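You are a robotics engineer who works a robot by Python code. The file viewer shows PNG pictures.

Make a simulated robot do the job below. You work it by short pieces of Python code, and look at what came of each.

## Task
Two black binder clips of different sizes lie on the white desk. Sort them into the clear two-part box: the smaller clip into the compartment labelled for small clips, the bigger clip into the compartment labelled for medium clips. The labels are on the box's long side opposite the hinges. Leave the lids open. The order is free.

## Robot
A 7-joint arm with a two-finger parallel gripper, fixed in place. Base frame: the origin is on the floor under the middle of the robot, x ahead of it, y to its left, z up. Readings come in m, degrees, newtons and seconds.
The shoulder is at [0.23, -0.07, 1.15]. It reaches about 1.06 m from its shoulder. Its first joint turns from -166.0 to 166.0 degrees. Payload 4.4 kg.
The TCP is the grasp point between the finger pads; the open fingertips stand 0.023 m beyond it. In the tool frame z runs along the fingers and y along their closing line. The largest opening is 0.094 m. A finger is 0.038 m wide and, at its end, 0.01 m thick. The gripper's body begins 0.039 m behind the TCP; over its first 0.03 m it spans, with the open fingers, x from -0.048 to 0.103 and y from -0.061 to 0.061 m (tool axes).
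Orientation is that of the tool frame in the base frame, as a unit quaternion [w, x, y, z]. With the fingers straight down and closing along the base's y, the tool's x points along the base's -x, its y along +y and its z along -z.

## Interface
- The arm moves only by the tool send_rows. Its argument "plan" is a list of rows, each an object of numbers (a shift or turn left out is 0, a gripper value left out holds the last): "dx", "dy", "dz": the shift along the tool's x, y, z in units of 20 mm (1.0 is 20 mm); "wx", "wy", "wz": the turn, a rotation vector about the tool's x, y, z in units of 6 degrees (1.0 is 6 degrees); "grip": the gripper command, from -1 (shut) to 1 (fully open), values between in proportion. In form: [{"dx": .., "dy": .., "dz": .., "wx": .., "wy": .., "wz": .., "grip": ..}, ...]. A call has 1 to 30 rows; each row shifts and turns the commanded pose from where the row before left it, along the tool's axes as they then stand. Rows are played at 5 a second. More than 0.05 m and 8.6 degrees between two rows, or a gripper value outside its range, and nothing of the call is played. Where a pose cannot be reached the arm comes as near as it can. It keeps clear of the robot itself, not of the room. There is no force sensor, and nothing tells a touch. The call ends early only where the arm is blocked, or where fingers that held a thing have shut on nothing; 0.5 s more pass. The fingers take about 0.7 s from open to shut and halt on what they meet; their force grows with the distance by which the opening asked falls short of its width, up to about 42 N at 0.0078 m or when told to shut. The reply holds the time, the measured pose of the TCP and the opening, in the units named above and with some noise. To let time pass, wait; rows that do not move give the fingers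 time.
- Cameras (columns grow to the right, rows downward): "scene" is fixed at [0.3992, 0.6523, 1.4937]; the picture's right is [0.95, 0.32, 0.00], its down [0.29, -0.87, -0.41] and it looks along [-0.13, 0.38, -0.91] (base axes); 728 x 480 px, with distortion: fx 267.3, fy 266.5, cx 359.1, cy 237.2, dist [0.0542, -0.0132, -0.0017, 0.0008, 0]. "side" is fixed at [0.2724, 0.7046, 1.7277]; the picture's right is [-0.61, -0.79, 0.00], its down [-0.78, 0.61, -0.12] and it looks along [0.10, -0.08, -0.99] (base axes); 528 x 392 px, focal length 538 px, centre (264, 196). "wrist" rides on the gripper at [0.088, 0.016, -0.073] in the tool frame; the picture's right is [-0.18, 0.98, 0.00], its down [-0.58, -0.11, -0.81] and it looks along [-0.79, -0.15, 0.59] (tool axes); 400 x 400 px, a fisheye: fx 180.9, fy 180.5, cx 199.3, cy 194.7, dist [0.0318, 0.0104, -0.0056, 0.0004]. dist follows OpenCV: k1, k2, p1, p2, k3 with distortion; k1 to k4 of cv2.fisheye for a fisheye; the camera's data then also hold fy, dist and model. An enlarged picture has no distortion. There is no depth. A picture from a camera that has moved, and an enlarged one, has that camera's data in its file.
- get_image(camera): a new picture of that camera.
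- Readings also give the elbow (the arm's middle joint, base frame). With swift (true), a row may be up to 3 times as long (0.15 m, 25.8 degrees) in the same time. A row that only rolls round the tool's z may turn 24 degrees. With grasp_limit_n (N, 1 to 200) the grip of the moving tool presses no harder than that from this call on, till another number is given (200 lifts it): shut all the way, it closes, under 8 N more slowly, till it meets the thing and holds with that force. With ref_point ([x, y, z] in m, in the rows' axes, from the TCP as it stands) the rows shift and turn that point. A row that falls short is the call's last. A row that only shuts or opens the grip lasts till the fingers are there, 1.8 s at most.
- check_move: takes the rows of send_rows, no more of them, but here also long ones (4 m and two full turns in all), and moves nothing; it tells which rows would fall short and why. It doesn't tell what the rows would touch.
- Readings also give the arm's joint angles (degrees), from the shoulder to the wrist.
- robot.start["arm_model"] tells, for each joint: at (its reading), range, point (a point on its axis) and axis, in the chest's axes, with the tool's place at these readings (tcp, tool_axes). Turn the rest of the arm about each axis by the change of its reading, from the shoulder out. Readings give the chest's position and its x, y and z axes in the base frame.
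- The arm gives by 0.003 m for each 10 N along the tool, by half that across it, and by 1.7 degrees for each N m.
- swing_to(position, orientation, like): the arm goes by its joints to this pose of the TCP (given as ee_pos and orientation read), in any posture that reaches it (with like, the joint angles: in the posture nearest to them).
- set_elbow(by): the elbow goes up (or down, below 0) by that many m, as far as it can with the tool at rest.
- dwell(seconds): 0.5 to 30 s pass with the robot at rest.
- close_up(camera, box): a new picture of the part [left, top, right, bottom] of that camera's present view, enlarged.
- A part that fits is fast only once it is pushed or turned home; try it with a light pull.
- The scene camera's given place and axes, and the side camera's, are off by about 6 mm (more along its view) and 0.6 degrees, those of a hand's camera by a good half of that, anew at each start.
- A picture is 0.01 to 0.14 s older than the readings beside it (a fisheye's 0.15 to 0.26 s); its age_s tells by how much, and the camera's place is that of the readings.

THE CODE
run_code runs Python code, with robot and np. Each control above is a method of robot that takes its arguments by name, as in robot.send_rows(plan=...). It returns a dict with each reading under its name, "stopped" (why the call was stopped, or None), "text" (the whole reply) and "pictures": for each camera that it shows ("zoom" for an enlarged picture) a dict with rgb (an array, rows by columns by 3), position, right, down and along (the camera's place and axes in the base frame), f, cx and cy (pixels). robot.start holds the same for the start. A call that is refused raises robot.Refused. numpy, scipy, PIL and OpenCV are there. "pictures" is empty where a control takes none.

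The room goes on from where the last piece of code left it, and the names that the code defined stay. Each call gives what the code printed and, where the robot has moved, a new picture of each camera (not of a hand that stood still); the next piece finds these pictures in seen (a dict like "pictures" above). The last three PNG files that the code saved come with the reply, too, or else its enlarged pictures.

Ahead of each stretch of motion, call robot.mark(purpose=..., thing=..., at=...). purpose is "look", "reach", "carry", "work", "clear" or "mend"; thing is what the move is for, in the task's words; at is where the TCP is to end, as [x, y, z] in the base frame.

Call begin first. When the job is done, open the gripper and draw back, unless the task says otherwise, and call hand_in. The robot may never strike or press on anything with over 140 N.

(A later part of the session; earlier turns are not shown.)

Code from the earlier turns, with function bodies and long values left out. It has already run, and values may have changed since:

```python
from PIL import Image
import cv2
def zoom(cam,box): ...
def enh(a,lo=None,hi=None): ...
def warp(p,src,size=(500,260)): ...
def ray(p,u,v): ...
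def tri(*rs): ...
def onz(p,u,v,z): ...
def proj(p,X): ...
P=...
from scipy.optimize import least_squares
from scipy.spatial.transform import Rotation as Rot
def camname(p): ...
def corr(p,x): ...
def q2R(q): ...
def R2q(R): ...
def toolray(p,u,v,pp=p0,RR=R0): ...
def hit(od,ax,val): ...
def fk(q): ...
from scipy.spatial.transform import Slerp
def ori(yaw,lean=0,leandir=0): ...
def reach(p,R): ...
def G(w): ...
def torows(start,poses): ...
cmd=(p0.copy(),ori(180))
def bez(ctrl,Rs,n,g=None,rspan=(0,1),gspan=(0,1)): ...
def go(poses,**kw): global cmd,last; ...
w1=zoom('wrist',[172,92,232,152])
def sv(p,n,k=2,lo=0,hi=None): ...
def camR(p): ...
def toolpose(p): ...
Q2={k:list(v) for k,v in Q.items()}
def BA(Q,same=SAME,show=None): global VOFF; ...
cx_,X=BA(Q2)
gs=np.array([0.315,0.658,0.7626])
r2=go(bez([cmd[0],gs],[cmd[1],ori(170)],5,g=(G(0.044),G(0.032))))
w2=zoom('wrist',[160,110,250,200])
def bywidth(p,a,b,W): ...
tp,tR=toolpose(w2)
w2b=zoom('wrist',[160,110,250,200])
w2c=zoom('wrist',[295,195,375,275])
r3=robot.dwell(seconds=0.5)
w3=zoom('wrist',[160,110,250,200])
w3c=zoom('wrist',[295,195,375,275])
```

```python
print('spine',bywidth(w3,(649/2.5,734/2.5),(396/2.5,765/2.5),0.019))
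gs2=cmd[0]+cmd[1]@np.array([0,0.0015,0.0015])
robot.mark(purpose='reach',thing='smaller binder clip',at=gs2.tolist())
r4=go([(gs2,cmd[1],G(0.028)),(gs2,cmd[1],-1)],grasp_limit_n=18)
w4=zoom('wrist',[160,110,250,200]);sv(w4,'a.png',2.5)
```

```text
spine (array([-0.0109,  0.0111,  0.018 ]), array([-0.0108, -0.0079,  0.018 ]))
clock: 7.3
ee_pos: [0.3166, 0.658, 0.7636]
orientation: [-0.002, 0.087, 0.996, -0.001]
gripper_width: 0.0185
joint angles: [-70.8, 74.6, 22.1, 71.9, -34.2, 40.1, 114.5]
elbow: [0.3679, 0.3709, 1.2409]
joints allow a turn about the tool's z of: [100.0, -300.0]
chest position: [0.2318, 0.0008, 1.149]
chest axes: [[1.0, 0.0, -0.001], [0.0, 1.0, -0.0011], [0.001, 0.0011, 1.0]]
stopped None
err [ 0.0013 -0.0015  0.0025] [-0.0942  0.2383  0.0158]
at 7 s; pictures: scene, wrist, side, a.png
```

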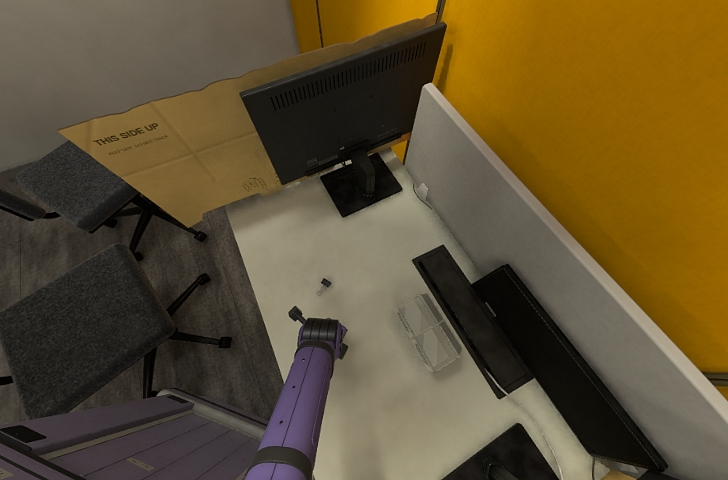

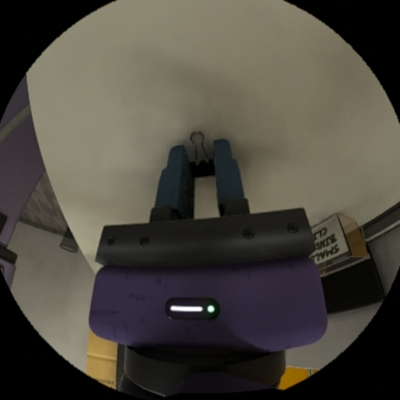

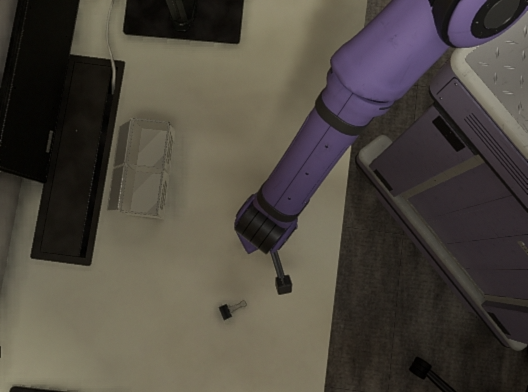

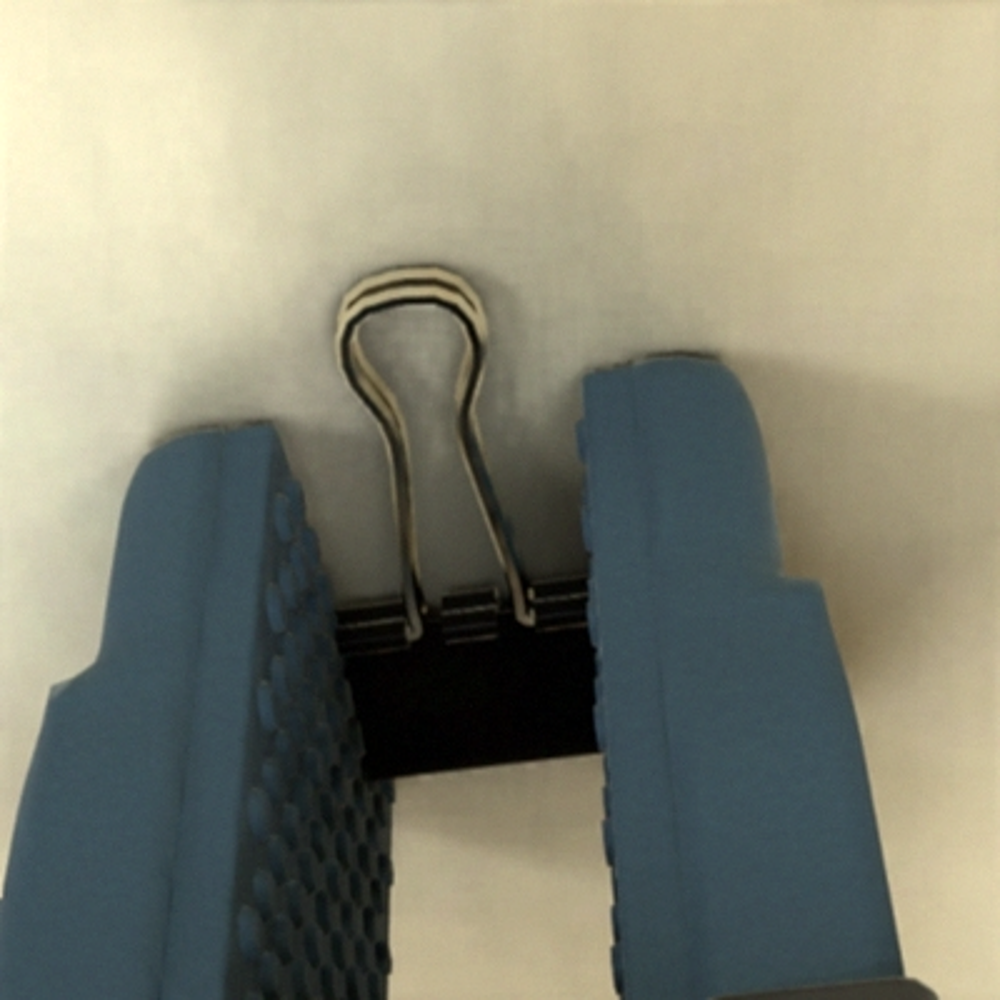

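```python
from scipy.optimize import minimize
def boxframe(X):
    c=(X['medfrontTop']+X['medbackTop']+X['smallfrontTop']+X['smallbackTop'])/4
    u=X['smallfrontTop']+X['smallbackTop']-X['medfrontTop']-X['medbackTop'];L=np.linalg.norm(u)/2;u[2]=0;u/=np.linalg.norm(u)
    v=np.array([u[1],-u[0],0]);W=(X['medbackTop']+X['smallbackTop']-X['medfrontTop']-X['smallfrontTop'])@v/2
    return c,u,v,L,W
bc,bu,bv,BL,BW=boxframe(X);print(bc,bu,bv,BL,BW,np.degrees(np.arctan2(bv[1],bv[0])))
def boxpts(x,y,z,s=0.003):
    g=[np.linspace(a,b,max(2,int(abs(b-a)/s)+1)) for a,b in (x,y,z)]
    A=np.stack(np.meshgrid(*g,indexing='ij'),-1).reshape(-1,3)
    m=sum(((A[:,i]==g[i][0])|(A[:,i]==g[i][-1])).astype(int) for i in range(3))
    return A[m>=2]
def hand(w,clip):
    h=w/2;out=[]
    for s in (1,-1):
        out+=[boxpts((-.019,.019),(s*h,s*(h+.010)),(.002,.023)),boxpts((-.019,.019),(s*h,s*(h+.0135)),(-.026,.002)),boxpts((-.02,.02),(s*h,s*(h+.015)),(-.039,-.026))]
    for y in np.linspace(.005,.061,8):out.append(boxpts((-.048,.048),(-y,y),(-.045,-.039)))
    out.append(clip);return np.vstack(out)
def clear(p,R,H):
    Wp=p+H@R.T-bc;a=Wp@bu;b=Wp@bv;z=Wp[:,2];t=0.0014
    def sd(ca,ha,cb,hb,top=0):
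        d=np.stack([abs(a-ca)-ha,abs(b-cb)-hb,z-top],1)
        return (np.linalg.norm(np.maximum(d,0),axis=1)+np.minimum(d.max(1),0)).min()
    return np.array([sd(0,BL/2,-BW/2,t),sd(0,BL/2,BW/2+.002,t+.002,.003),sd(-BL/2,t,0,BW/2),sd(0,t,0,BW/2),sd(BL/2,t,0,BW/2),z.min()+0.0595])
def bestplace(side,H,z,rmax=0.873):
    c=bc+side*bu*BL/4
    def mk(x):return np.array([c[0]+x[0]/1000,c[1]+x[1]/1000,z]),ori(x[2],x[3],x[4])
    def f(x):
        p,R=mk(x);cl=clear(p,R,H)[:5]*1000
        return np.log(np.exp(-cl*2).sum())/2+max(0,reach(p,R)-rmax)*5000
    best=min((minimize(f,[0,0,y,l,65],method='Nelder-Mead',options=dict(maxfev=700,initial_simplex=np.array([0,0,y,l,65])+np.vstack([np.zeros(5),np.eye(5)*4]))) for y in (200,226,250) for l in (12,)),key=lambda s:s.fun)
    p,R=mk(best.x);print(z,best.x,p,reach(p,R),clear(p,R,H));return p,R
clipS=np.vstack([boxpts((-.0115,.002),(-.0095,.0095),(.016,.026)),boxpts((.002,.027),(-.005,.005),(.022,.026))])
HS=hand(0.030,clipS)
for z in (0.795,0.788,0.782,0.778):bestplace(1,HS,z)
```

```text
[0.5296 0.7584 0.8006] [-0.7217  0.6922  0.    ] [0.6922 0.7217 0.    ] 0.16432159179118716 0.06332507623209131 46.19809095471807
0.795 [ -0.2702  -1.7407 226.1153  14.1832  67.1749] [0.4996 0.7851 0.795 ] 0.8729999986800471 [0.0075 0.0077 0.0608 0.0093 0.0119 0.022 ]
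0.788 [  0.8884  -2.0895 226.7438  14.7506  66.5331] [0.5008 0.7848 0.788 ] 0.8729999996768585 [0.0065 0.0067 0.0573 0.0075 0.0132 0.0148]
0.782 [ -0.0565  -0.1203 227.7598  15.7223  73.7781] [0.4998 0.7867 0.782 ] 0.8729999997596191 [0.0051 0.0054 0.0563 0.0061 0.011  0.0087]
0.778 [  1.243   -2.3485 226.9593  15.4637  69.0003] [0.5011 0.7845 0.778 ] 0.8729999987894684 [0.0029 0.0064 0.0547 0.004  0.0136 0.0046]
at 7 s; pictures: none, as the robot has not moved
```

```python
RS=ori(226.3,15,67);PS=np.array([0.5005,0.785,0.786]);preS=PS-0.072*RS[:,2]
path=bez([cmd[0],cmd[0]+[0,0,0.13],preS-0.07*RS[:,2]+[-0.03,-0.01,0],preS],[cmd[1],RS],14,rspan=(0.06,0.96))
print(min(clear(p,R,HS)[:5].min() for p,R,_ in path),reach(PS,RS),clear(PS,RS,HS))
rows=torows(cmd,path);print(max(np.linalg.norm([r['wx'],r['wy'],r['wz']])*6 for r in rows))
robot.mark(purpose='carry',thing='smaller binder clip',at=PS.tolist())
r5=go(path+[path[-1]])
w5=zoom('wrist',[110,70,290,230]);sv(w5,'a.png',2.5)
def overlay(p,n,k=2.5):
    a=enh(p['rgb'],0);a=cv2.resize(a,None,fx=k,fy=k,interpolation=cv2.INTER_CUBIC);c=corr(p,cx_)
    for i in (-1,0,1):
        for j in (-1,1):
            for dz,col in ((0,(255,0,0)),(-0.06,(0,0,255))):
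                uv=proj(c,bc+i*bu*BL/2+j*bv*BW/2+[0,0,dz])[0]*k
                if np.all(abs(uv)<3000):cv2.circle(a,(int(uv[0]),int(uv[1])),4,col,1);print(i,j,dz,uv)
    Image.fromarray(a).save(n)
overlay(w5,'a.png');print(toolpose(w5)[0],cmd[0])
```

```text
0.023379138566229647 0.8728495058749178 [0.005  0.0069 0.0572 0.0066 0.0127 0.0128]
7.183178379770338
clock: 10.7
ee_pos: [0.493, 0.7667, 0.8567]
orientation: [0.093, -0.389, 0.912, 0.09]
gripper_width: 0.0185
joint angles: [-60.0, 80.0, 35.6, 47.5, -48.2, 48.1, 47.4]
elbow: [0.4409, 0.3446, 1.1969]
joints allow a turn about the tool's z of: [150.0, -220.0]
chest position: [0.2307, 0.0014, 1.1494]
chest axes: [[1.0, -0.0001, -0.0012], [0.0001, 1.0, -0.0011], [0.0012, 0.0011, 1.0]]
stopped None
err [-0.0002 -0.0011  0.0012] [-0.0905  0.1113 -0.0913]
-1 -1 0 [-167.9003  549.1414]
-1 -1 -0.06 [-108.374   321.5733]
-1 1 0 [ 68.0107 704.8438]
-1 1 -0.06 [ 86.768  519.5559]
0 -1 0 [262.4999 443.6619]
0 -1 -0.06 [259.4576 219.0591]
0 1 0 [378.6864 638.8948]
0 1 -0.06 [363.4597 453.1374]
1 -1 0 [756.2972 322.6454]
1 -1 -0.06 [672.646 103.904]
1 1 0 [720.4996 566.336 ]
1 1 -0.06 [664.6411 380.8402]
[0.4915 0.7674 0.8553] [0.4932 0.7678 0.8555]
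at 11 s; pictures: scene, wrist, side, a.png
```

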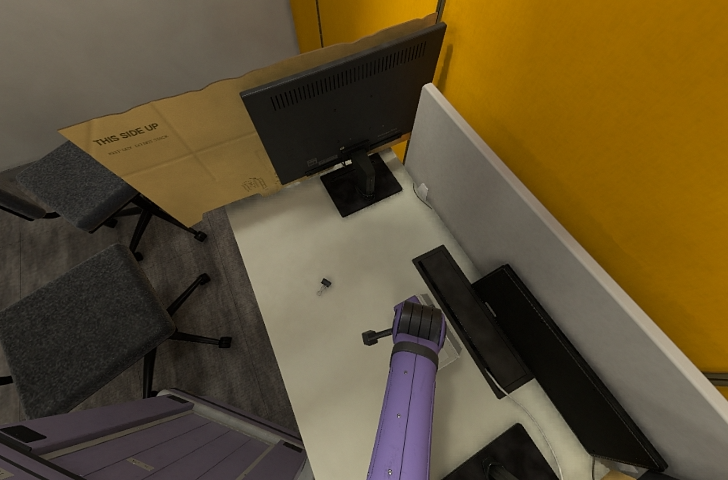

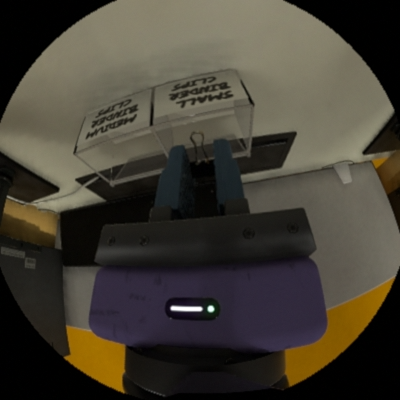

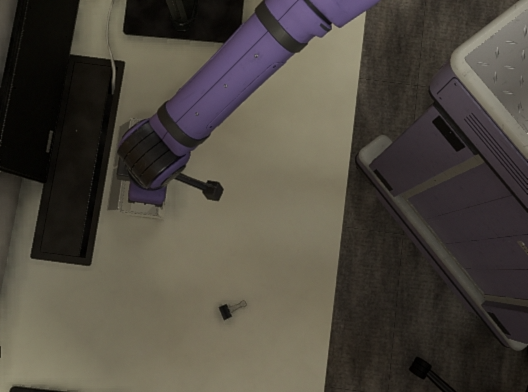

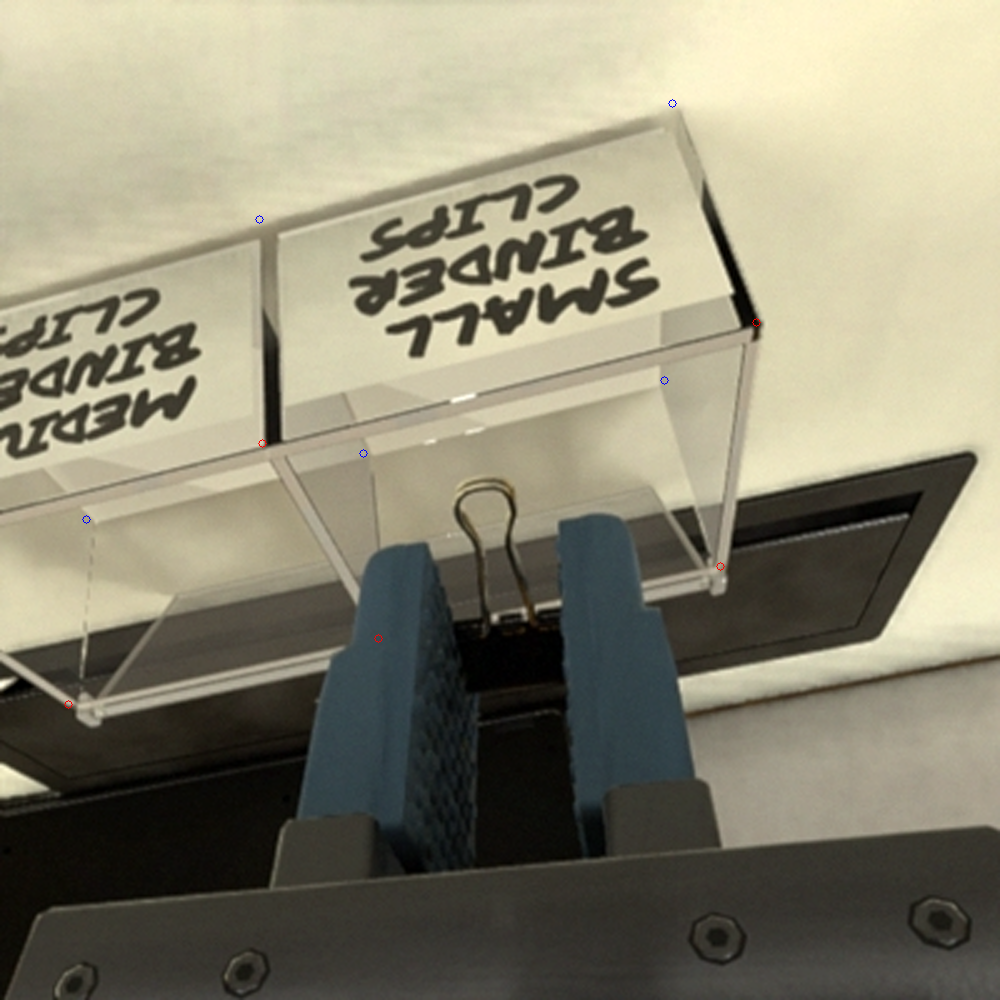

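```python
w5a=zoom('wrist',[200,85,285,170]);w5b=zoom('wrist',[65,105,165,200])
overlay(w5a,'a.png');overlay(w5b,'b.png')
```

```text
-1 -1 0 [-1384.2384   773.4754]
-1 -1 -0.06 [-1258.2968   292.003 ]
-1 1 0 [-885.1148 1102.8993]
-1 1 -0.06 [-845.4294  710.8805]
0 -1 0 [-473.6283  550.3092]
0 -1 -0.06 [-480.0649   75.1107]
0 1 0 [-227.8091  963.3691]
0 1 -0.06 [-260.0246  570.3568]
1 -1 0 [571.1129 294.2712]
1 -1 -0.06 [ 394.1298 -168.5263]
1 1 0 [495.3749 809.8545]
1 1 -0.06 [377.1935 417.3955]
-1 -1 0 [171.6841 546.4288]
-1 -1 -0.06 [267.7864 179.0314]
-1 1 0 [552.5506 797.8024]
-1 1 -0.06 [582.8333 498.6645]
0 -1 0 [866.5437 376.1373]
0 -1 -0.06 [861.6322  13.5273]
0 1 0 [1054.1211  691.3311]
0 1 -0.06 [1029.5384  391.435 ]
1 -1 0 [1663.7549  180.7622]
1 -1 -0.06 [1528.7043 -172.3848]
1 1 0 [1605.9614  574.1886]
1 1 -0.06 [1515.7807  274.7148]
at 11 s; pictures: a.png, b.png
```

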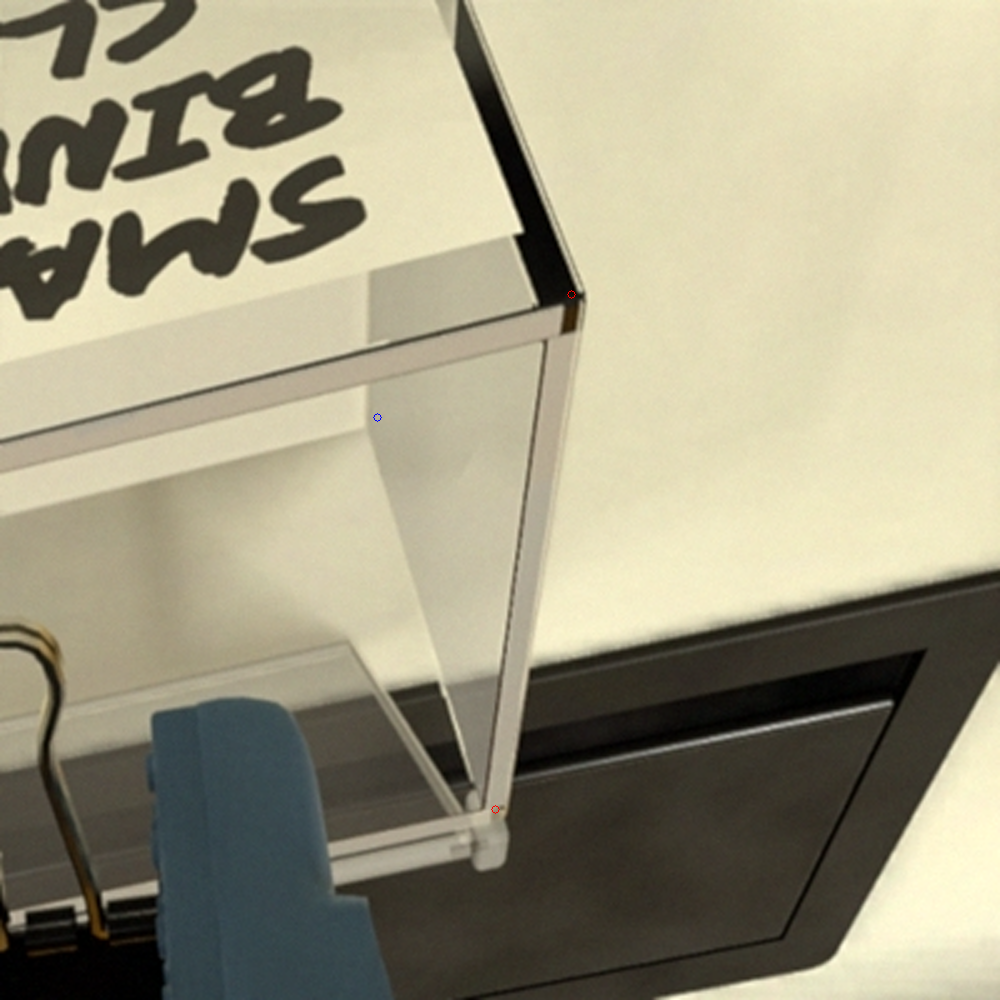

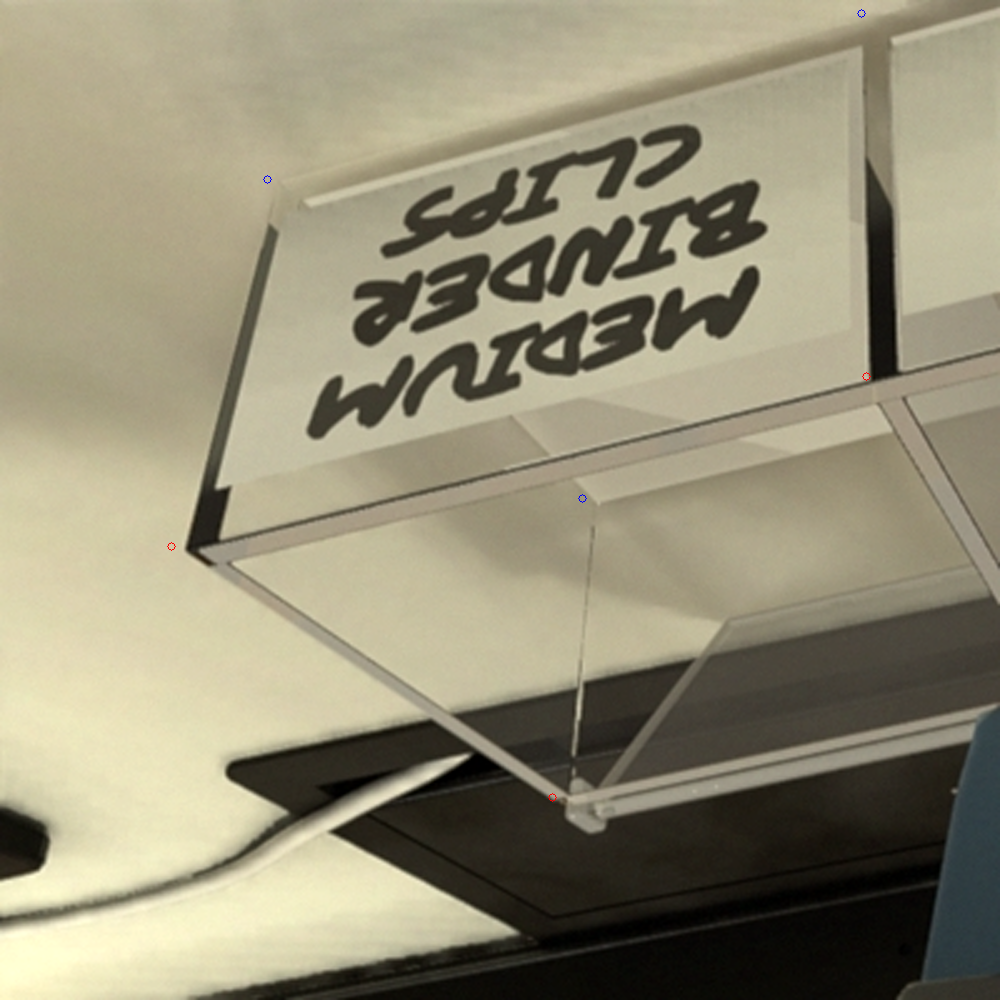

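```python
obs=[(w5a,563,318,1,-1),(w5a,493,816,1,1),(w5b,888,387,0,-1),(w5b,210,555,-1,-1),(w5b,568,800,-1,1)]
bc0,bu0,bv0,BL0,BW0=boxframe(X)
def fitbox(obs):
    def f(x):
        a=np.radians(46.2+x[3]);v=np.array([np.cos(a),np.sin(a),0]);u=np.array([-v[1],v[0],0]);r=[]
        for p,uu,vv,i,j in obs:
            r+=list((proj(corr(p,cx_),bc0+x[:3]/1000+i*u*x[4]/2000+j*v*x[5]/2000)[0]*2.5-[uu,vv])/3)
        return r+list(x[:3]/2.5)+[x[3]/0.5,(x[4]-163.5)/1,(x[5]-63)/1]
    s=least_squares(f,[0,0,0,0,164,63]);print(s.x,s.fun);return s.x
xb=fitbox(obs)
off=cmd[0]-toolpose(w5)[0]
bc=bc0+xb[:3]/1000+off;BL=xb[4]/1000;BW=xb[5]/1000
print('box in commanded frame',bc,(bc-bc0)@bu,(bc-bc0)@bv)
for du in (0,.002,.004):
  for dv in (0,0.001,.002,.003,.004):
    pp=PS+du*bu+dv*bv;print(du,dv,clear(pp,RS,HS))
```

```text
[  1.3475   2.4445  -0.9837   0.0425 163.1964  62.7208] [ 0.4867  0.424  -0.0032 -0.3143 -0.9759  0.5806 -0.4527 -0.3616  0.9927
 -0.7941  0.539   0.9778 -0.3935  0.0851 -0.3036 -0.2792]
box in commanded frame [0.5326 0.7613 0.7999] -0.00017936147568817264 0.004189841747567253
0 0 [0.0016 0.0108 0.0572 0.0071 0.0119 0.0135]
0 0.001 [0.0025 0.0098 0.0572 0.0071 0.0119 0.0135]
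0 0.002 [0.0034 0.0088 0.0571 0.0071 0.0119 0.0135]
0 0.003 [0.0044 0.0078 0.0571 0.0071 0.0119 0.0135]
0 0.004 [0.0051 0.0068 0.057  0.0071 0.0119 0.0135]
0.002 0 [0.0016 0.0108 0.0592 0.0089 0.0099 0.0135]
0.002 0.001 [0.0025 0.0098 0.0591 0.0089 0.0099 0.0135]
0.002 0.002 [0.0034 0.0088 0.0591 0.0089 0.0099 0.0135]
0.002 0.003 [0.0044 0.0078 0.059  0.0089 0.0099 0.0135]
0.002 0.004 [0.0051 0.0068 0.059  0.0089 0.0099 0.0135]
0.004 0 [0.0016 0.0108 0.0611 0.0107 0.0079 0.0135]
0.004 0.001 [0.0025 0.0098 0.0611 0.0107 0.0079 0.0135]
0.004 0.002 [0.0034 0.0088 0.061  0.0107 0.0079 0.0135]
0.004 0.003 [0.0044 0.0078 0.061  0.0107 0.0079 0.0135]
0.004 0.004 [0.0051 0.0068 0.0609 0.0107 0.0079 0.0135]
at 11 s; pictures: none, as the robot has not moved
```

```python
PS2=PS+0.002*bu+0.0042*bv+[0,0,0.0];RS2=ori(226.3,15.4,67)
path=bez([cmd[0],PS2-0.05*RS2[:,2],PS2],[cmd[1],RS2],7)
print(reach(PS2,RS2),np.array([clear(p,R,HS) for p,R,_ in path]))
chk=robot.check_move(plan=torows(cmd,path))['text'];print(chk)
if 'every row' in chk:
    robot.mark(purpose='carry',thing='smaller binder clip',at=PS2.tolist())
    r6=go(path)
    w6=zoom('wrist',[110,110,290,270]);overlay(w6,'a.png')
```

```text
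0.8763003500480894 [[ 0.0216  0.0398  0.0941  0.0252  0.0341  0.0797]
 [ 0.0117  0.0307  0.0879  0.0176  0.0257  0.0703]
 [-0.      0.0196  0.0777  0.0129  0.0168  0.0564]
 [ 0.0008  0.0139  0.0682  0.0102  0.0143  0.0408]
 [ 0.0047  0.01    0.0619  0.0099  0.0112  0.0267]
 [ 0.0054  0.0073  0.0594  0.0098  0.0102  0.0169]
 [ 0.005   0.0064  0.0588  0.0087  0.0099  0.0134]]
every row is in reach
clock: 12.6
ee_pos: [0.5018, 0.7887, 0.788]
orientation: [0.096, -0.389, 0.912, 0.093]
gripper_width: 0.0185
joint angles: [-64.7, 92.0, 36.6, 28.3, -46.2, 51.0, 39.4]
elbow: [0.4069, 0.3615, 1.099]
joints allow a turn about the tool's z of: [140.0, -210.0]
chest position: [0.2306, 0.0014, 1.1494]
chest axes: [[1.0, 0.0, -0.0011], [0.0, 1.0, -0.0012], [0.0011, 0.0012, 1.0]]
stopped None
err [-0.0002 -0.0007  0.002 ] [-0.0114  0.0885 -0.0897]
-1 -1 0 [-577.569   696.2677]
-1 -1 -0.06 [-425.2748  276.4351]
-1 1 0 [-121.5171  763.4985]
-1 1 -0.06 [-78.2506 469.2088]
0 -1 0 [ 86.898  563.8535]
0 -1 -0.06 [111.8565 138.6547]
0 1 0 [310.6176 686.9944]
0 1 -0.06 [296.056 387.942]
1 -1 0 [898.8201 402.0547]
1 -1 -0.06 [741.044  -22.7392]
1 1 0 [798.6888 600.5875]
1 1 -0.06 [711.7042 297.6994]
at 13 s; pictures: scene, wrist, side, a.png
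```

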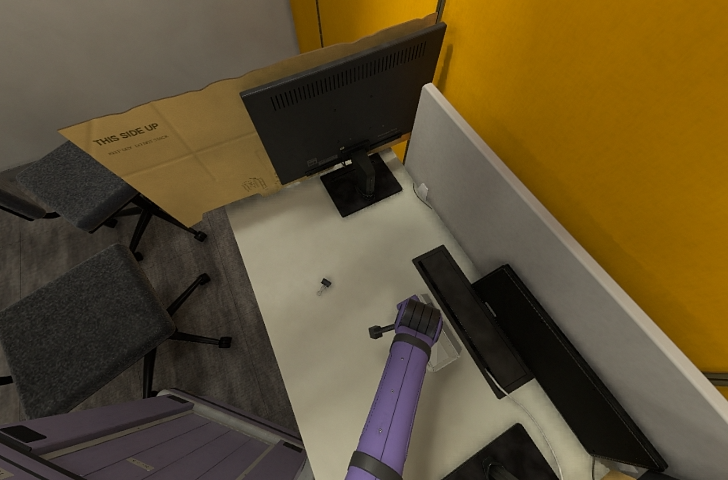

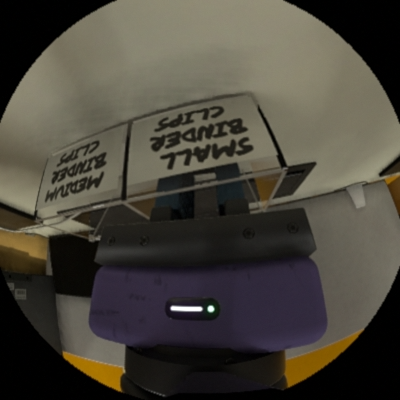

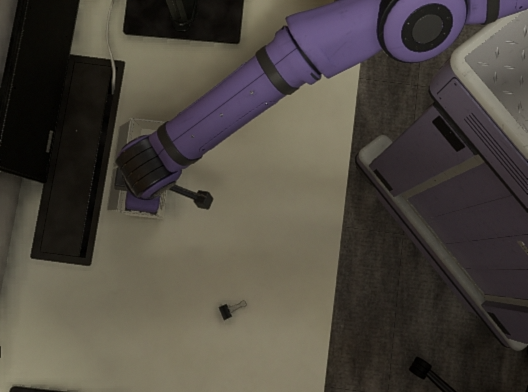

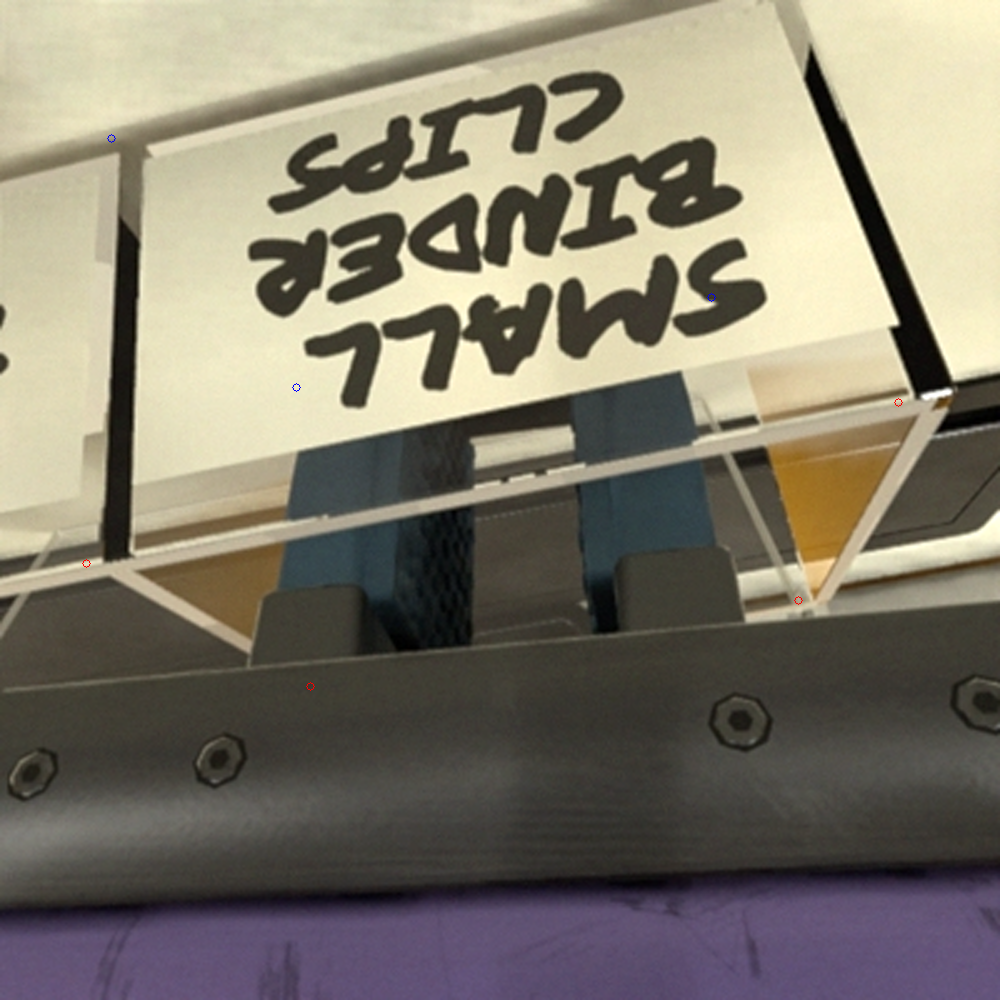

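```python
la2=zoom('side',[130,112,210,172]); lb2=zoom('side',[125,164,205,224])
Image.fromarray(np.hstack([enh(la2['rgb']),enh(lb2['rgb'])])).resize((1584,588)).save('a.png')
w6b=zoom('wrist',[160,110,250,200]);sv(w6b,'b.png',2.5)
print(toolpose(w6b)[0],cmd[0])
```

```text
[0.5008 0.7897 0.7859] [0.502  0.7894 0.786 ]
at 13 s; pictures: a.png, b.png
```

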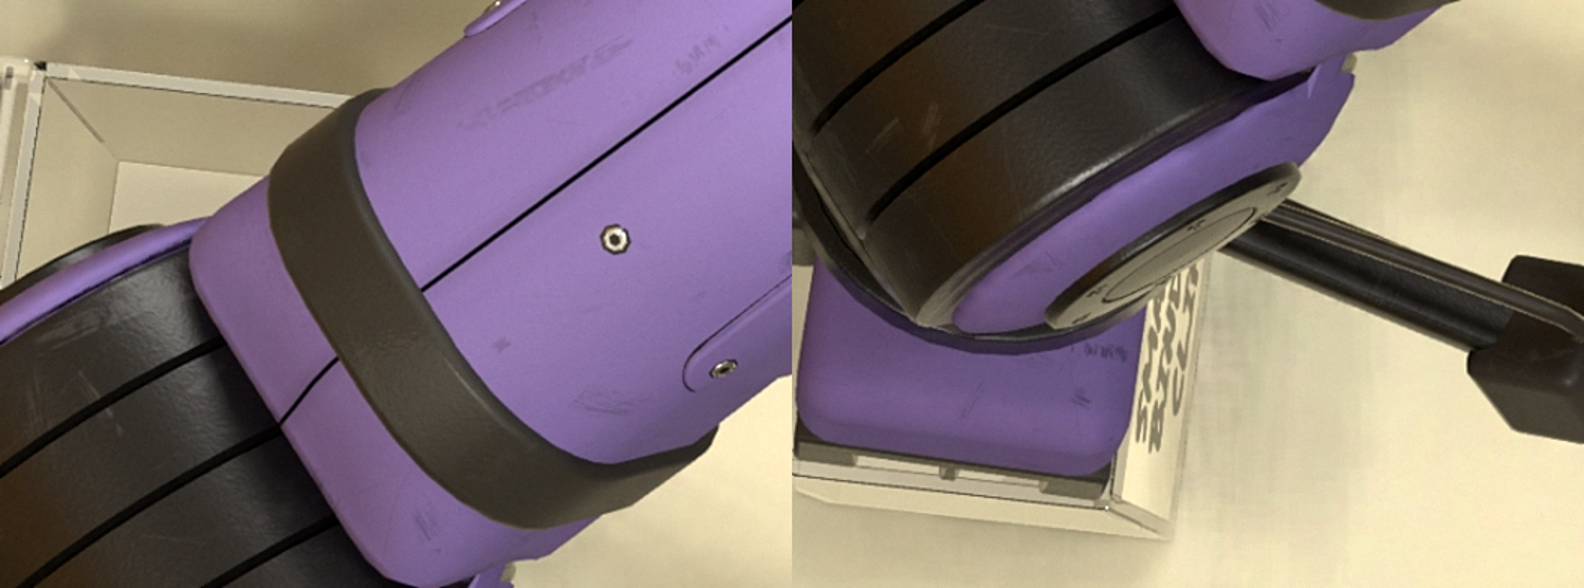

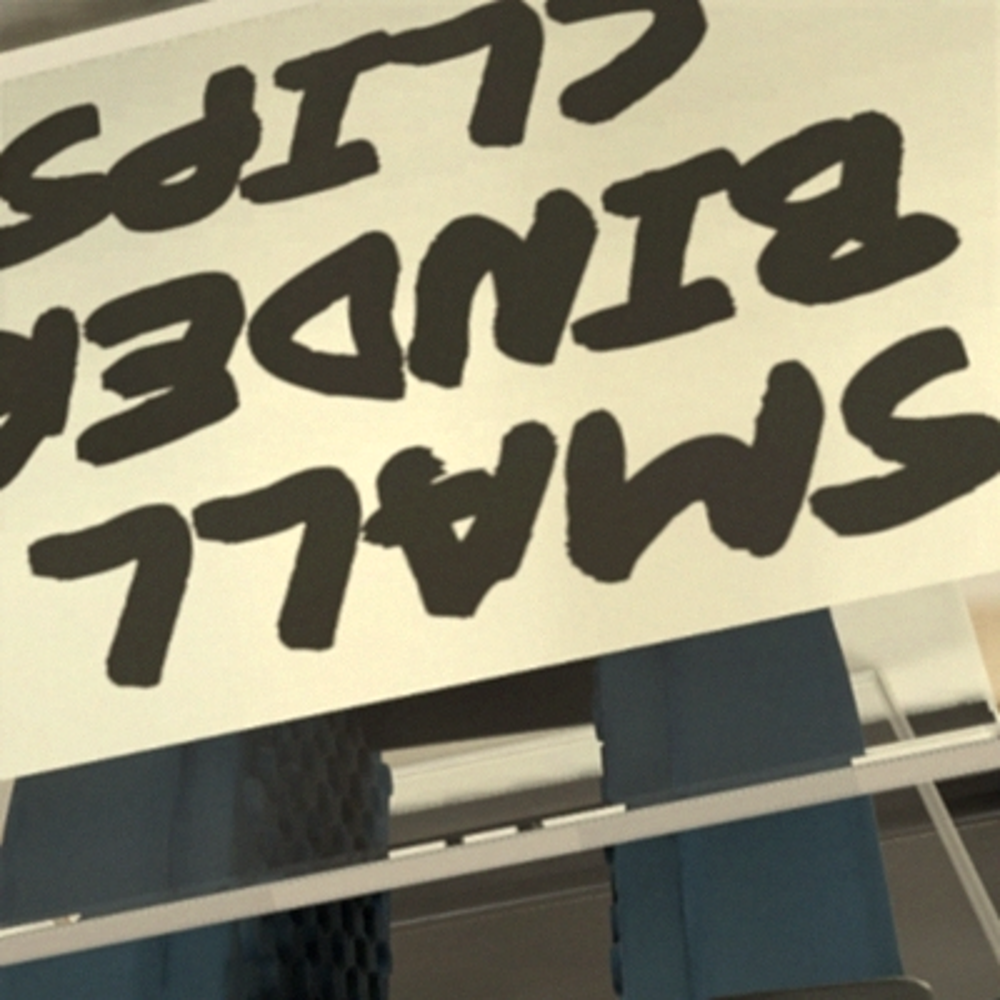

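```python
robot.mark(purpose='clear',thing='smaller binder clip',at=cmd[0].tolist())
r7=go([(cmd[0],cmd[1],G(0.029))])
w7=zoom('wrist',[110,110,290,270]);overlay(w7,'a.png')
H0=hand(0.030,np.zeros((1,3)))
spM=(X['mSpA']+X['mSpB'])/2+[0.0023,0.0026,-0.0017]
RM=ori(256.2,5.3,76.2)
hd=np.array([np.cos(np.radians(256.2)),np.sin(np.radians(256.2)),0])
tipc=spM+0.0165*hd;tipc[2]=0.7363+0.0015+0.019*np.sin(np.radians(5.3))
gm=tipc-0.023*RM[:,2];preM=gm-0.04*RM[:,2]
print(gm,reach(gm,RM),RM.T@(spM-gm))
```

```text
clock: 13.4
ee_pos: [0.5016, 0.7886, 0.788]
orientation: [0.096, -0.389, 0.912, 0.092]
gripper_width: 0.0287
joint angles: [-64.7, 92.0, 36.6, 28.2, -46.1, 51.1, 39.2]
elbow: [0.4069, 0.3615, 1.099]
joints allow a turn about the tool's z of: [140.0, -210.0]
chest position: [0.2306, 0.0015, 1.1494]
chest axes: [[1.0, 0.0, -0.0011], [0.0, 1.0, -0.0012], [0.0011, 0.0012, 1.0]]
stopped None
err [-0.0004 -0.0008  0.002 ] [-0.1157  0.0439 -0.1008]
-1 -1 0 [-581.4439  704.6813]
-1 -1 -0.06 [-426.2924  281.4038]
-1 1 0 [-121.8224  769.9558]
-1 1 -0.06 [-77.7592 473.8376]
0 -1 0 [ 87.6116 571.9961]
0 -1 -0.06 [113.2696 143.1169]
0 1 0 [312.441 693.436]
0 1 -0.06 [297.8671 392.4344]
1 -1 0 [907.2392 409.4499]
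1 -1 -0.06 [746.2849 -19.1216]
1 1 0 [803.5052 606.9076]
1 1 -0.06 [715.3433 301.9617]
[0.2438 0.7947 0.7625] 0.8749964492944453 [-0.0171  0.      0.017 ]
at 13 s; pictures: scene, wrist, side, a.png
```

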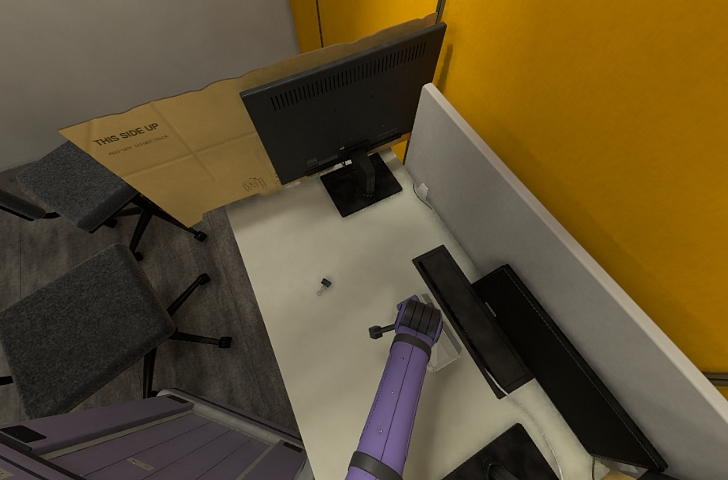

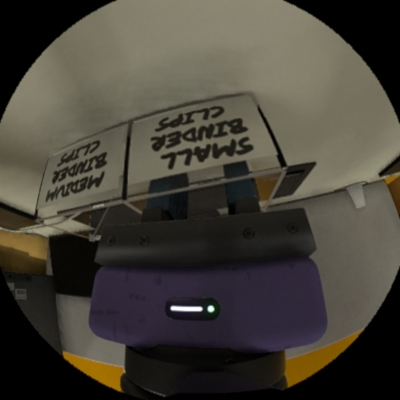

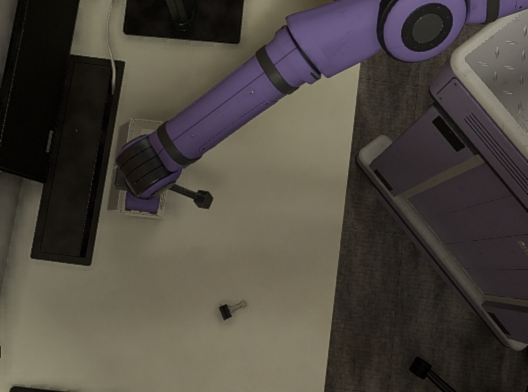

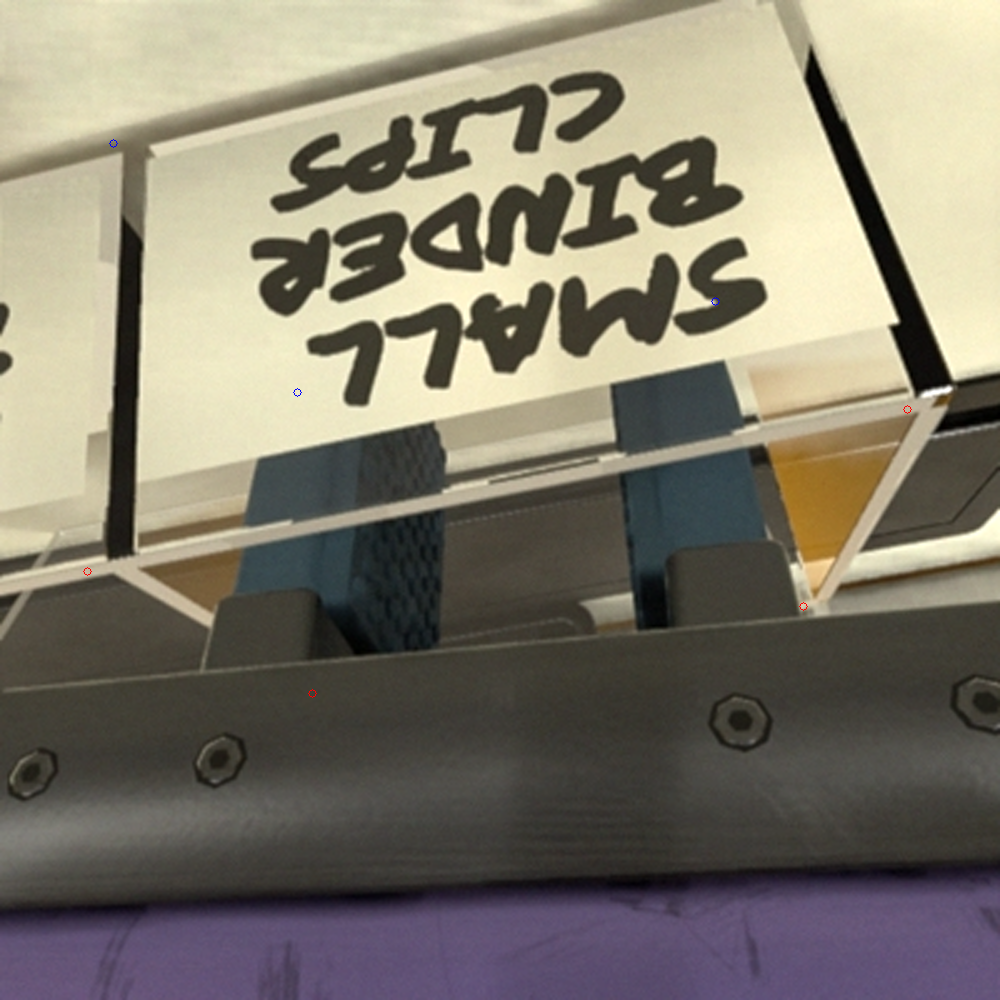

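```python
def dense(start,path,H,k=5):
    out=[];p,R=start
    for it in path:
        sl=Slerp([0,1],Rot.from_matrix(np.array([R,it[1]])))
        for s in np.linspace(0,1,k+1)[1:]:out.append(clear(p+(it[0]-p)*s,sl(s).as_matrix(),H))
        p,R=it[0],it[1]
    return np.array(out).min(0)
up=cmd[0]+np.array([0,0,0.068])-0.005*bv-0.001*bu
pa=bez([cmd[0],up],[cmd[1],cmd[1]],5)
pb=bez([up,up+[-0.06,-0.015,0.025],preM-0.09*RM[:,2],preM],[cmd[1],RM],12,g=(G(0.029),G(0.046)),gspan=(0.2,0.7))
ca=dense(cmd,pa,H0);cb=dense((up,cmd[1]),pb,H0);print(ca,cb,max(reach(p,R) for p,R,_ in pa+pb))
chk=robot.check_move(plan=torows(cmd,pa+pb+[(gm,RM)]))['text'];print(chk)
if ca.min()>0.004 and cb.min()>0.012 and 'every row' in chk:
    robot.mark(purpose='clear',thing='smaller binder clip',at=up.tolist())
    go(pa)
    robot.mark(purpose='reach',thing='bigger binder clip',at=gm.tolist())
    r8=go(pb+[pb[-1]])
    w8=zoom('wrist',[162,85,242,165]);sv(w8,'a.png',2.5)
    sv(zoom('side',[90,105,210,235]),'b.png',2)
```

```text
[0.0056 0.0065 0.0591 0.0093 0.0099 0.0177] [0.0275 0.0339 0.0981 0.0305 0.0322 0.0372] 0.8744353175721871
every row is in reach
clock: 14.7
ee_pos: [0.4989, 0.7845, 0.8553]
orientation: [0.096, -0.389, 0.912, 0.091]
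gripper_width: 0.0287
joint angles: [-62.2, 83.2, 35.2, 39.1, -45.5, 50.8, 43.0]
elbow: [0.424, 0.3539, 1.1701]
joints allow a turn about the tool's z of: [140.0, -220.0]
chest position: [0.2306, 0.0014, 1.1494]
chest axes: [[1.0, 0.0, -0.0011], [0.0, 1.0, -0.0011], [0.0011, 0.0011, 1.0]]
stopped None
err [-0.0003 -0.0006  0.0013] [-0.2201 -0.0008 -0.1119]
clock: 17.5
ee_pos: [0.2432, 0.7889, 0.8035]
orientation: [0.033, -0.615, 0.788, 0.028]
gripper_width: 0.0464
joint angles: [-77.9, 87.6, 39.6, 37.9, -47.8, 59.4, 29.2]
elbow: [0.3024, 0.3918, 1.1333]
joints allow a turn about the tool's z of: [150.0, -200.0]
chest position: [0.2303, 0.0016, 1.1495]
chest axes: [[1.0, 0.0001, -0.0009], [-0.0001, 1.0, -0.0013], [0.0009, 0.0013, 1.0]]
stopped None
err [ 0.0003 -0.0022  0.0012] [-0.287   0.2798 -0.2496]
at 18 s; pictures: scene, wrist, side, a.png, b.png
```

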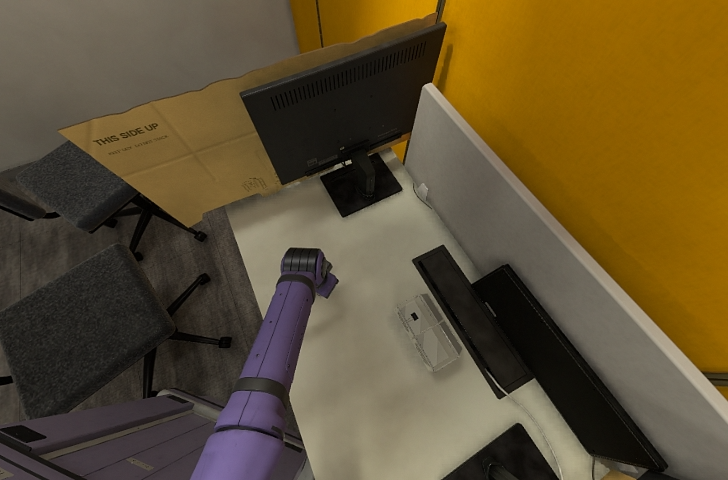

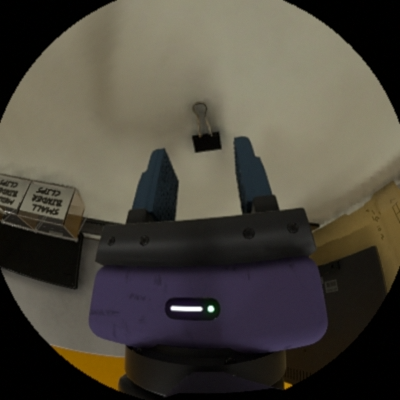

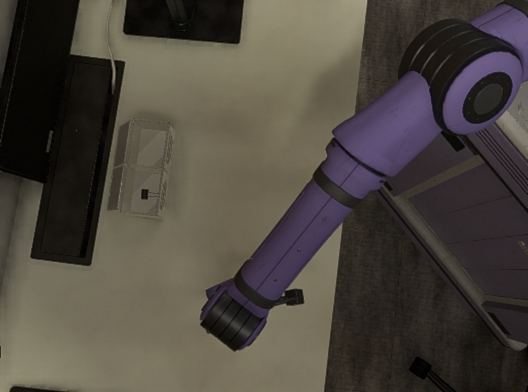

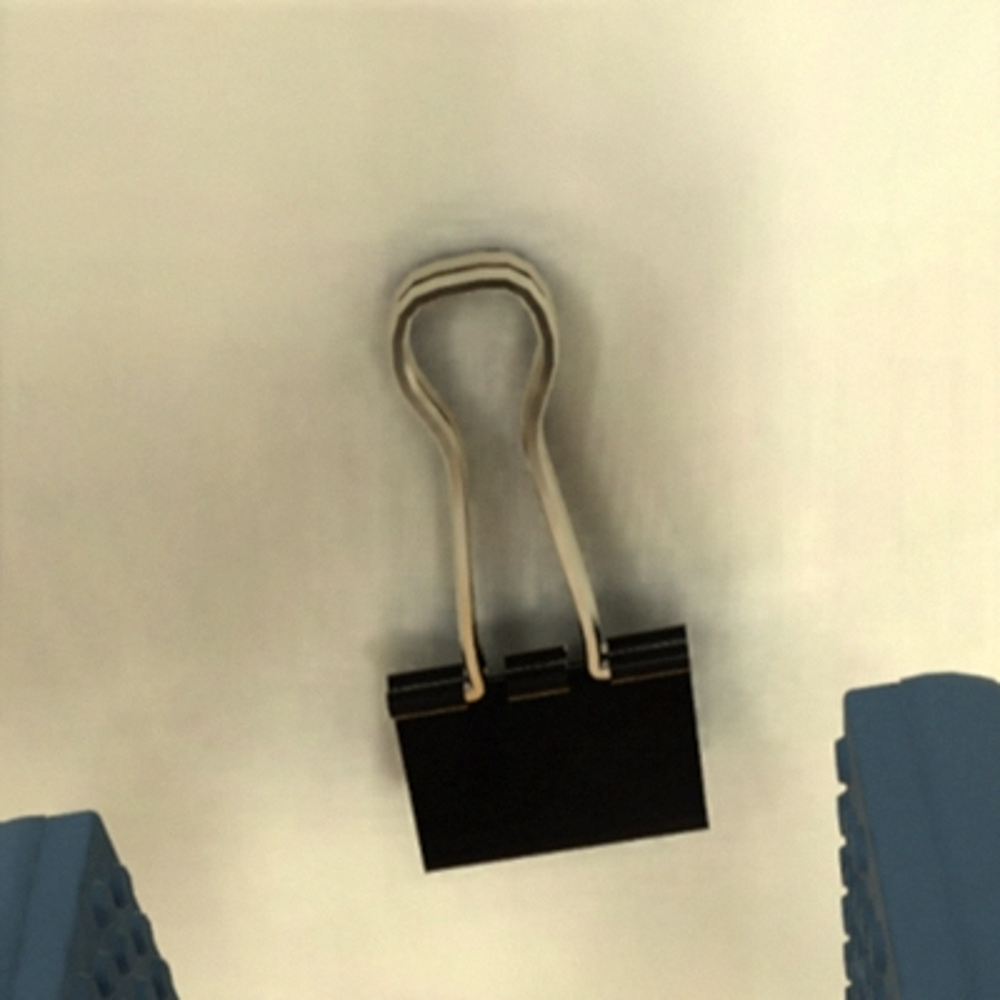

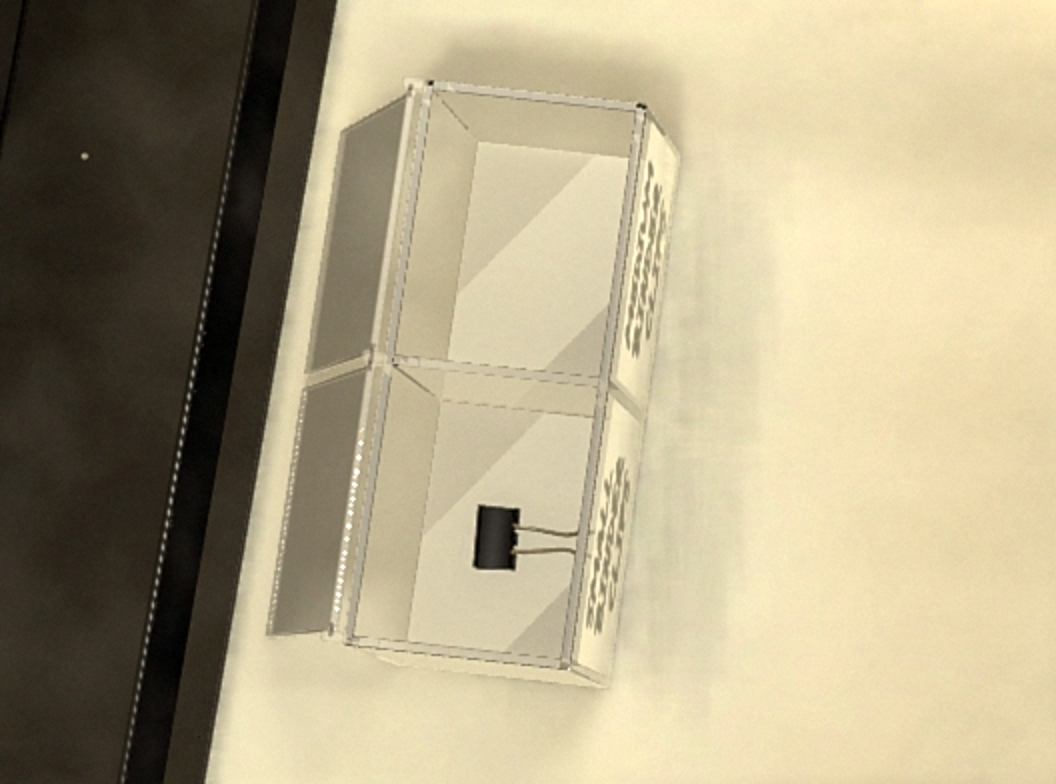

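```python
WM=np.linalg.norm(X['mSpA']-X['mSpB']);print(WM)
for W in (0.025,WM):print(bywidth(w8,(709/2.5,828/2.5),(426/2.5,871/2.5),W),bywidth(w8,(690/2.5,665/2.5),(389/2.5,710/2.5),W))
tp,tR=toolpose(w8);print(tp,cmd[0],fk(r8['joint angles'])[0])
for k in ['mA','mB','mSpA','mSpB','mTip']:print(k,proj(corr(w8,cx_),X[k])*2.5,tR.T@(X[k]-tp))
Q3={k:list(v) for k,v in Q2.items()}
for k,u,v in [('mA',600,673),('mB',474,693),('mSpA',709,828),('mSpB',426,871),('mTip',472,281)]:Q3[k].append((w8,u/2.5,v/2.5))
for k,u,v in [('sA',553,605),('sB',441,620),('sSpA',649,734),('sSpB',396,765),('sTip',441,285)]:Q3[k].append((w3,u/2.5,v/2.5))
cx3,X3=BA(Q3,show=list(P))
for k,u,v in [('mA',600,673),('mB',474,693),('mSpA',709,828),('mSpB',426,871),('mTip',472,281)]:
    o,d=ray(corr(w8,cx3),u/2.5,v/2.5);Y=o+d*((X3[k]-o)@d);print(k,tR.T@(Y-tp))
```

```text
0.025525057389087422
(array([-0.0184,  0.0146,  0.0557]), array([-0.0185, -0.0103,  0.0557])) (array([-0.004 ,  0.0146,  0.0587]), array([-0.0037, -0.0104,  0.0587]))
(array([-0.0207,  0.0146,  0.0585]), array([-0.0208, -0.0109,  0.0585])) (array([-0.006 ,  0.0146,  0.0615]), array([-0.0057, -0.011 ,  0.0615]))
[0.2417 0.7898 0.8033] [0.2429 0.7911 0.8023] [0.2432 0.7878 0.8051]
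mA [[581.6278 649.9206]] [-0.0009  0.0061  0.0586]
mB [[451.7161 670.3481]] [-0.0009 -0.0046  0.0587]
mSpA [[693.8699 803.5587]] [-0.016   0.0136  0.0562]
mSpB [[402.7647 851.3932]] [-0.0161 -0.0119  0.0559]
mTip [[433.6664 226.1301]] [0.0318 0.0007 0.0611]
cost 49.63931610599212 halfw 0.0181176663133341
[[-0.241  -0.599   0.3297  0.2298 -0.4573  0.6201]
 [ 0.2907 -0.2254 -0.1473  0.4328  0.7144 -1.0142]
 [-0.7961  0.3803 -1.3463  0.6694 -1.4326 -0.605 ]]
[[-0.7309  0.0312 -0.5006 -0.2025  0.6745 -0.4448]
 [ 0.3034 -1.671   0.5814 -0.2331 -0.2825  0.2992]
 [-1.3743 -0.4596  0.6129 -0.1999 -0.0154 -0.0495]
 [ 1.8676  2.0765 -0.721   0.4631 -0.1035  0.2232]]
sA [0.3135 0.663  0.7431] [0.0006 0.0005 0.0009]
sB [0.3119 0.6552 0.7433] [0.0006 0.0005 0.0009]
sSpA [0.3252 0.6666 0.7465] [0.0007 0.0005 0.0009]
sSpB [0.3218 0.6477 0.7465] [0.0006 0.0005 0.0008]
sTip [0.2882 0.664  0.7399] [0.0006 0.0004 0.001 ]
mA [0.2367 0.7992 0.7444] [0.0006 0.0006 0.0009]
mB [0.247  0.7966 0.7444] [0.0006 0.0006 0.0009]
mSpA [0.233  0.8154 0.7487] [0.0006 0.0006 0.0009]
mSpB [0.2578 0.8093 0.7488] [0.0006 0.0006 0.0009]
mTip [0.2337 0.7665 0.7402] [0.0006 0.0005 0.001 ]
mA [-0.0032  0.0076  0.0591]
mB [-0.0032 -0.003   0.0592]
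mSpA [-0.0183  0.015   0.0561]
mSpB [-0.0185 -0.0103  0.0561]
mTip [0.029  0.0029 0.0604]
at 18 s; pictures: none, as the robot has not moved
```

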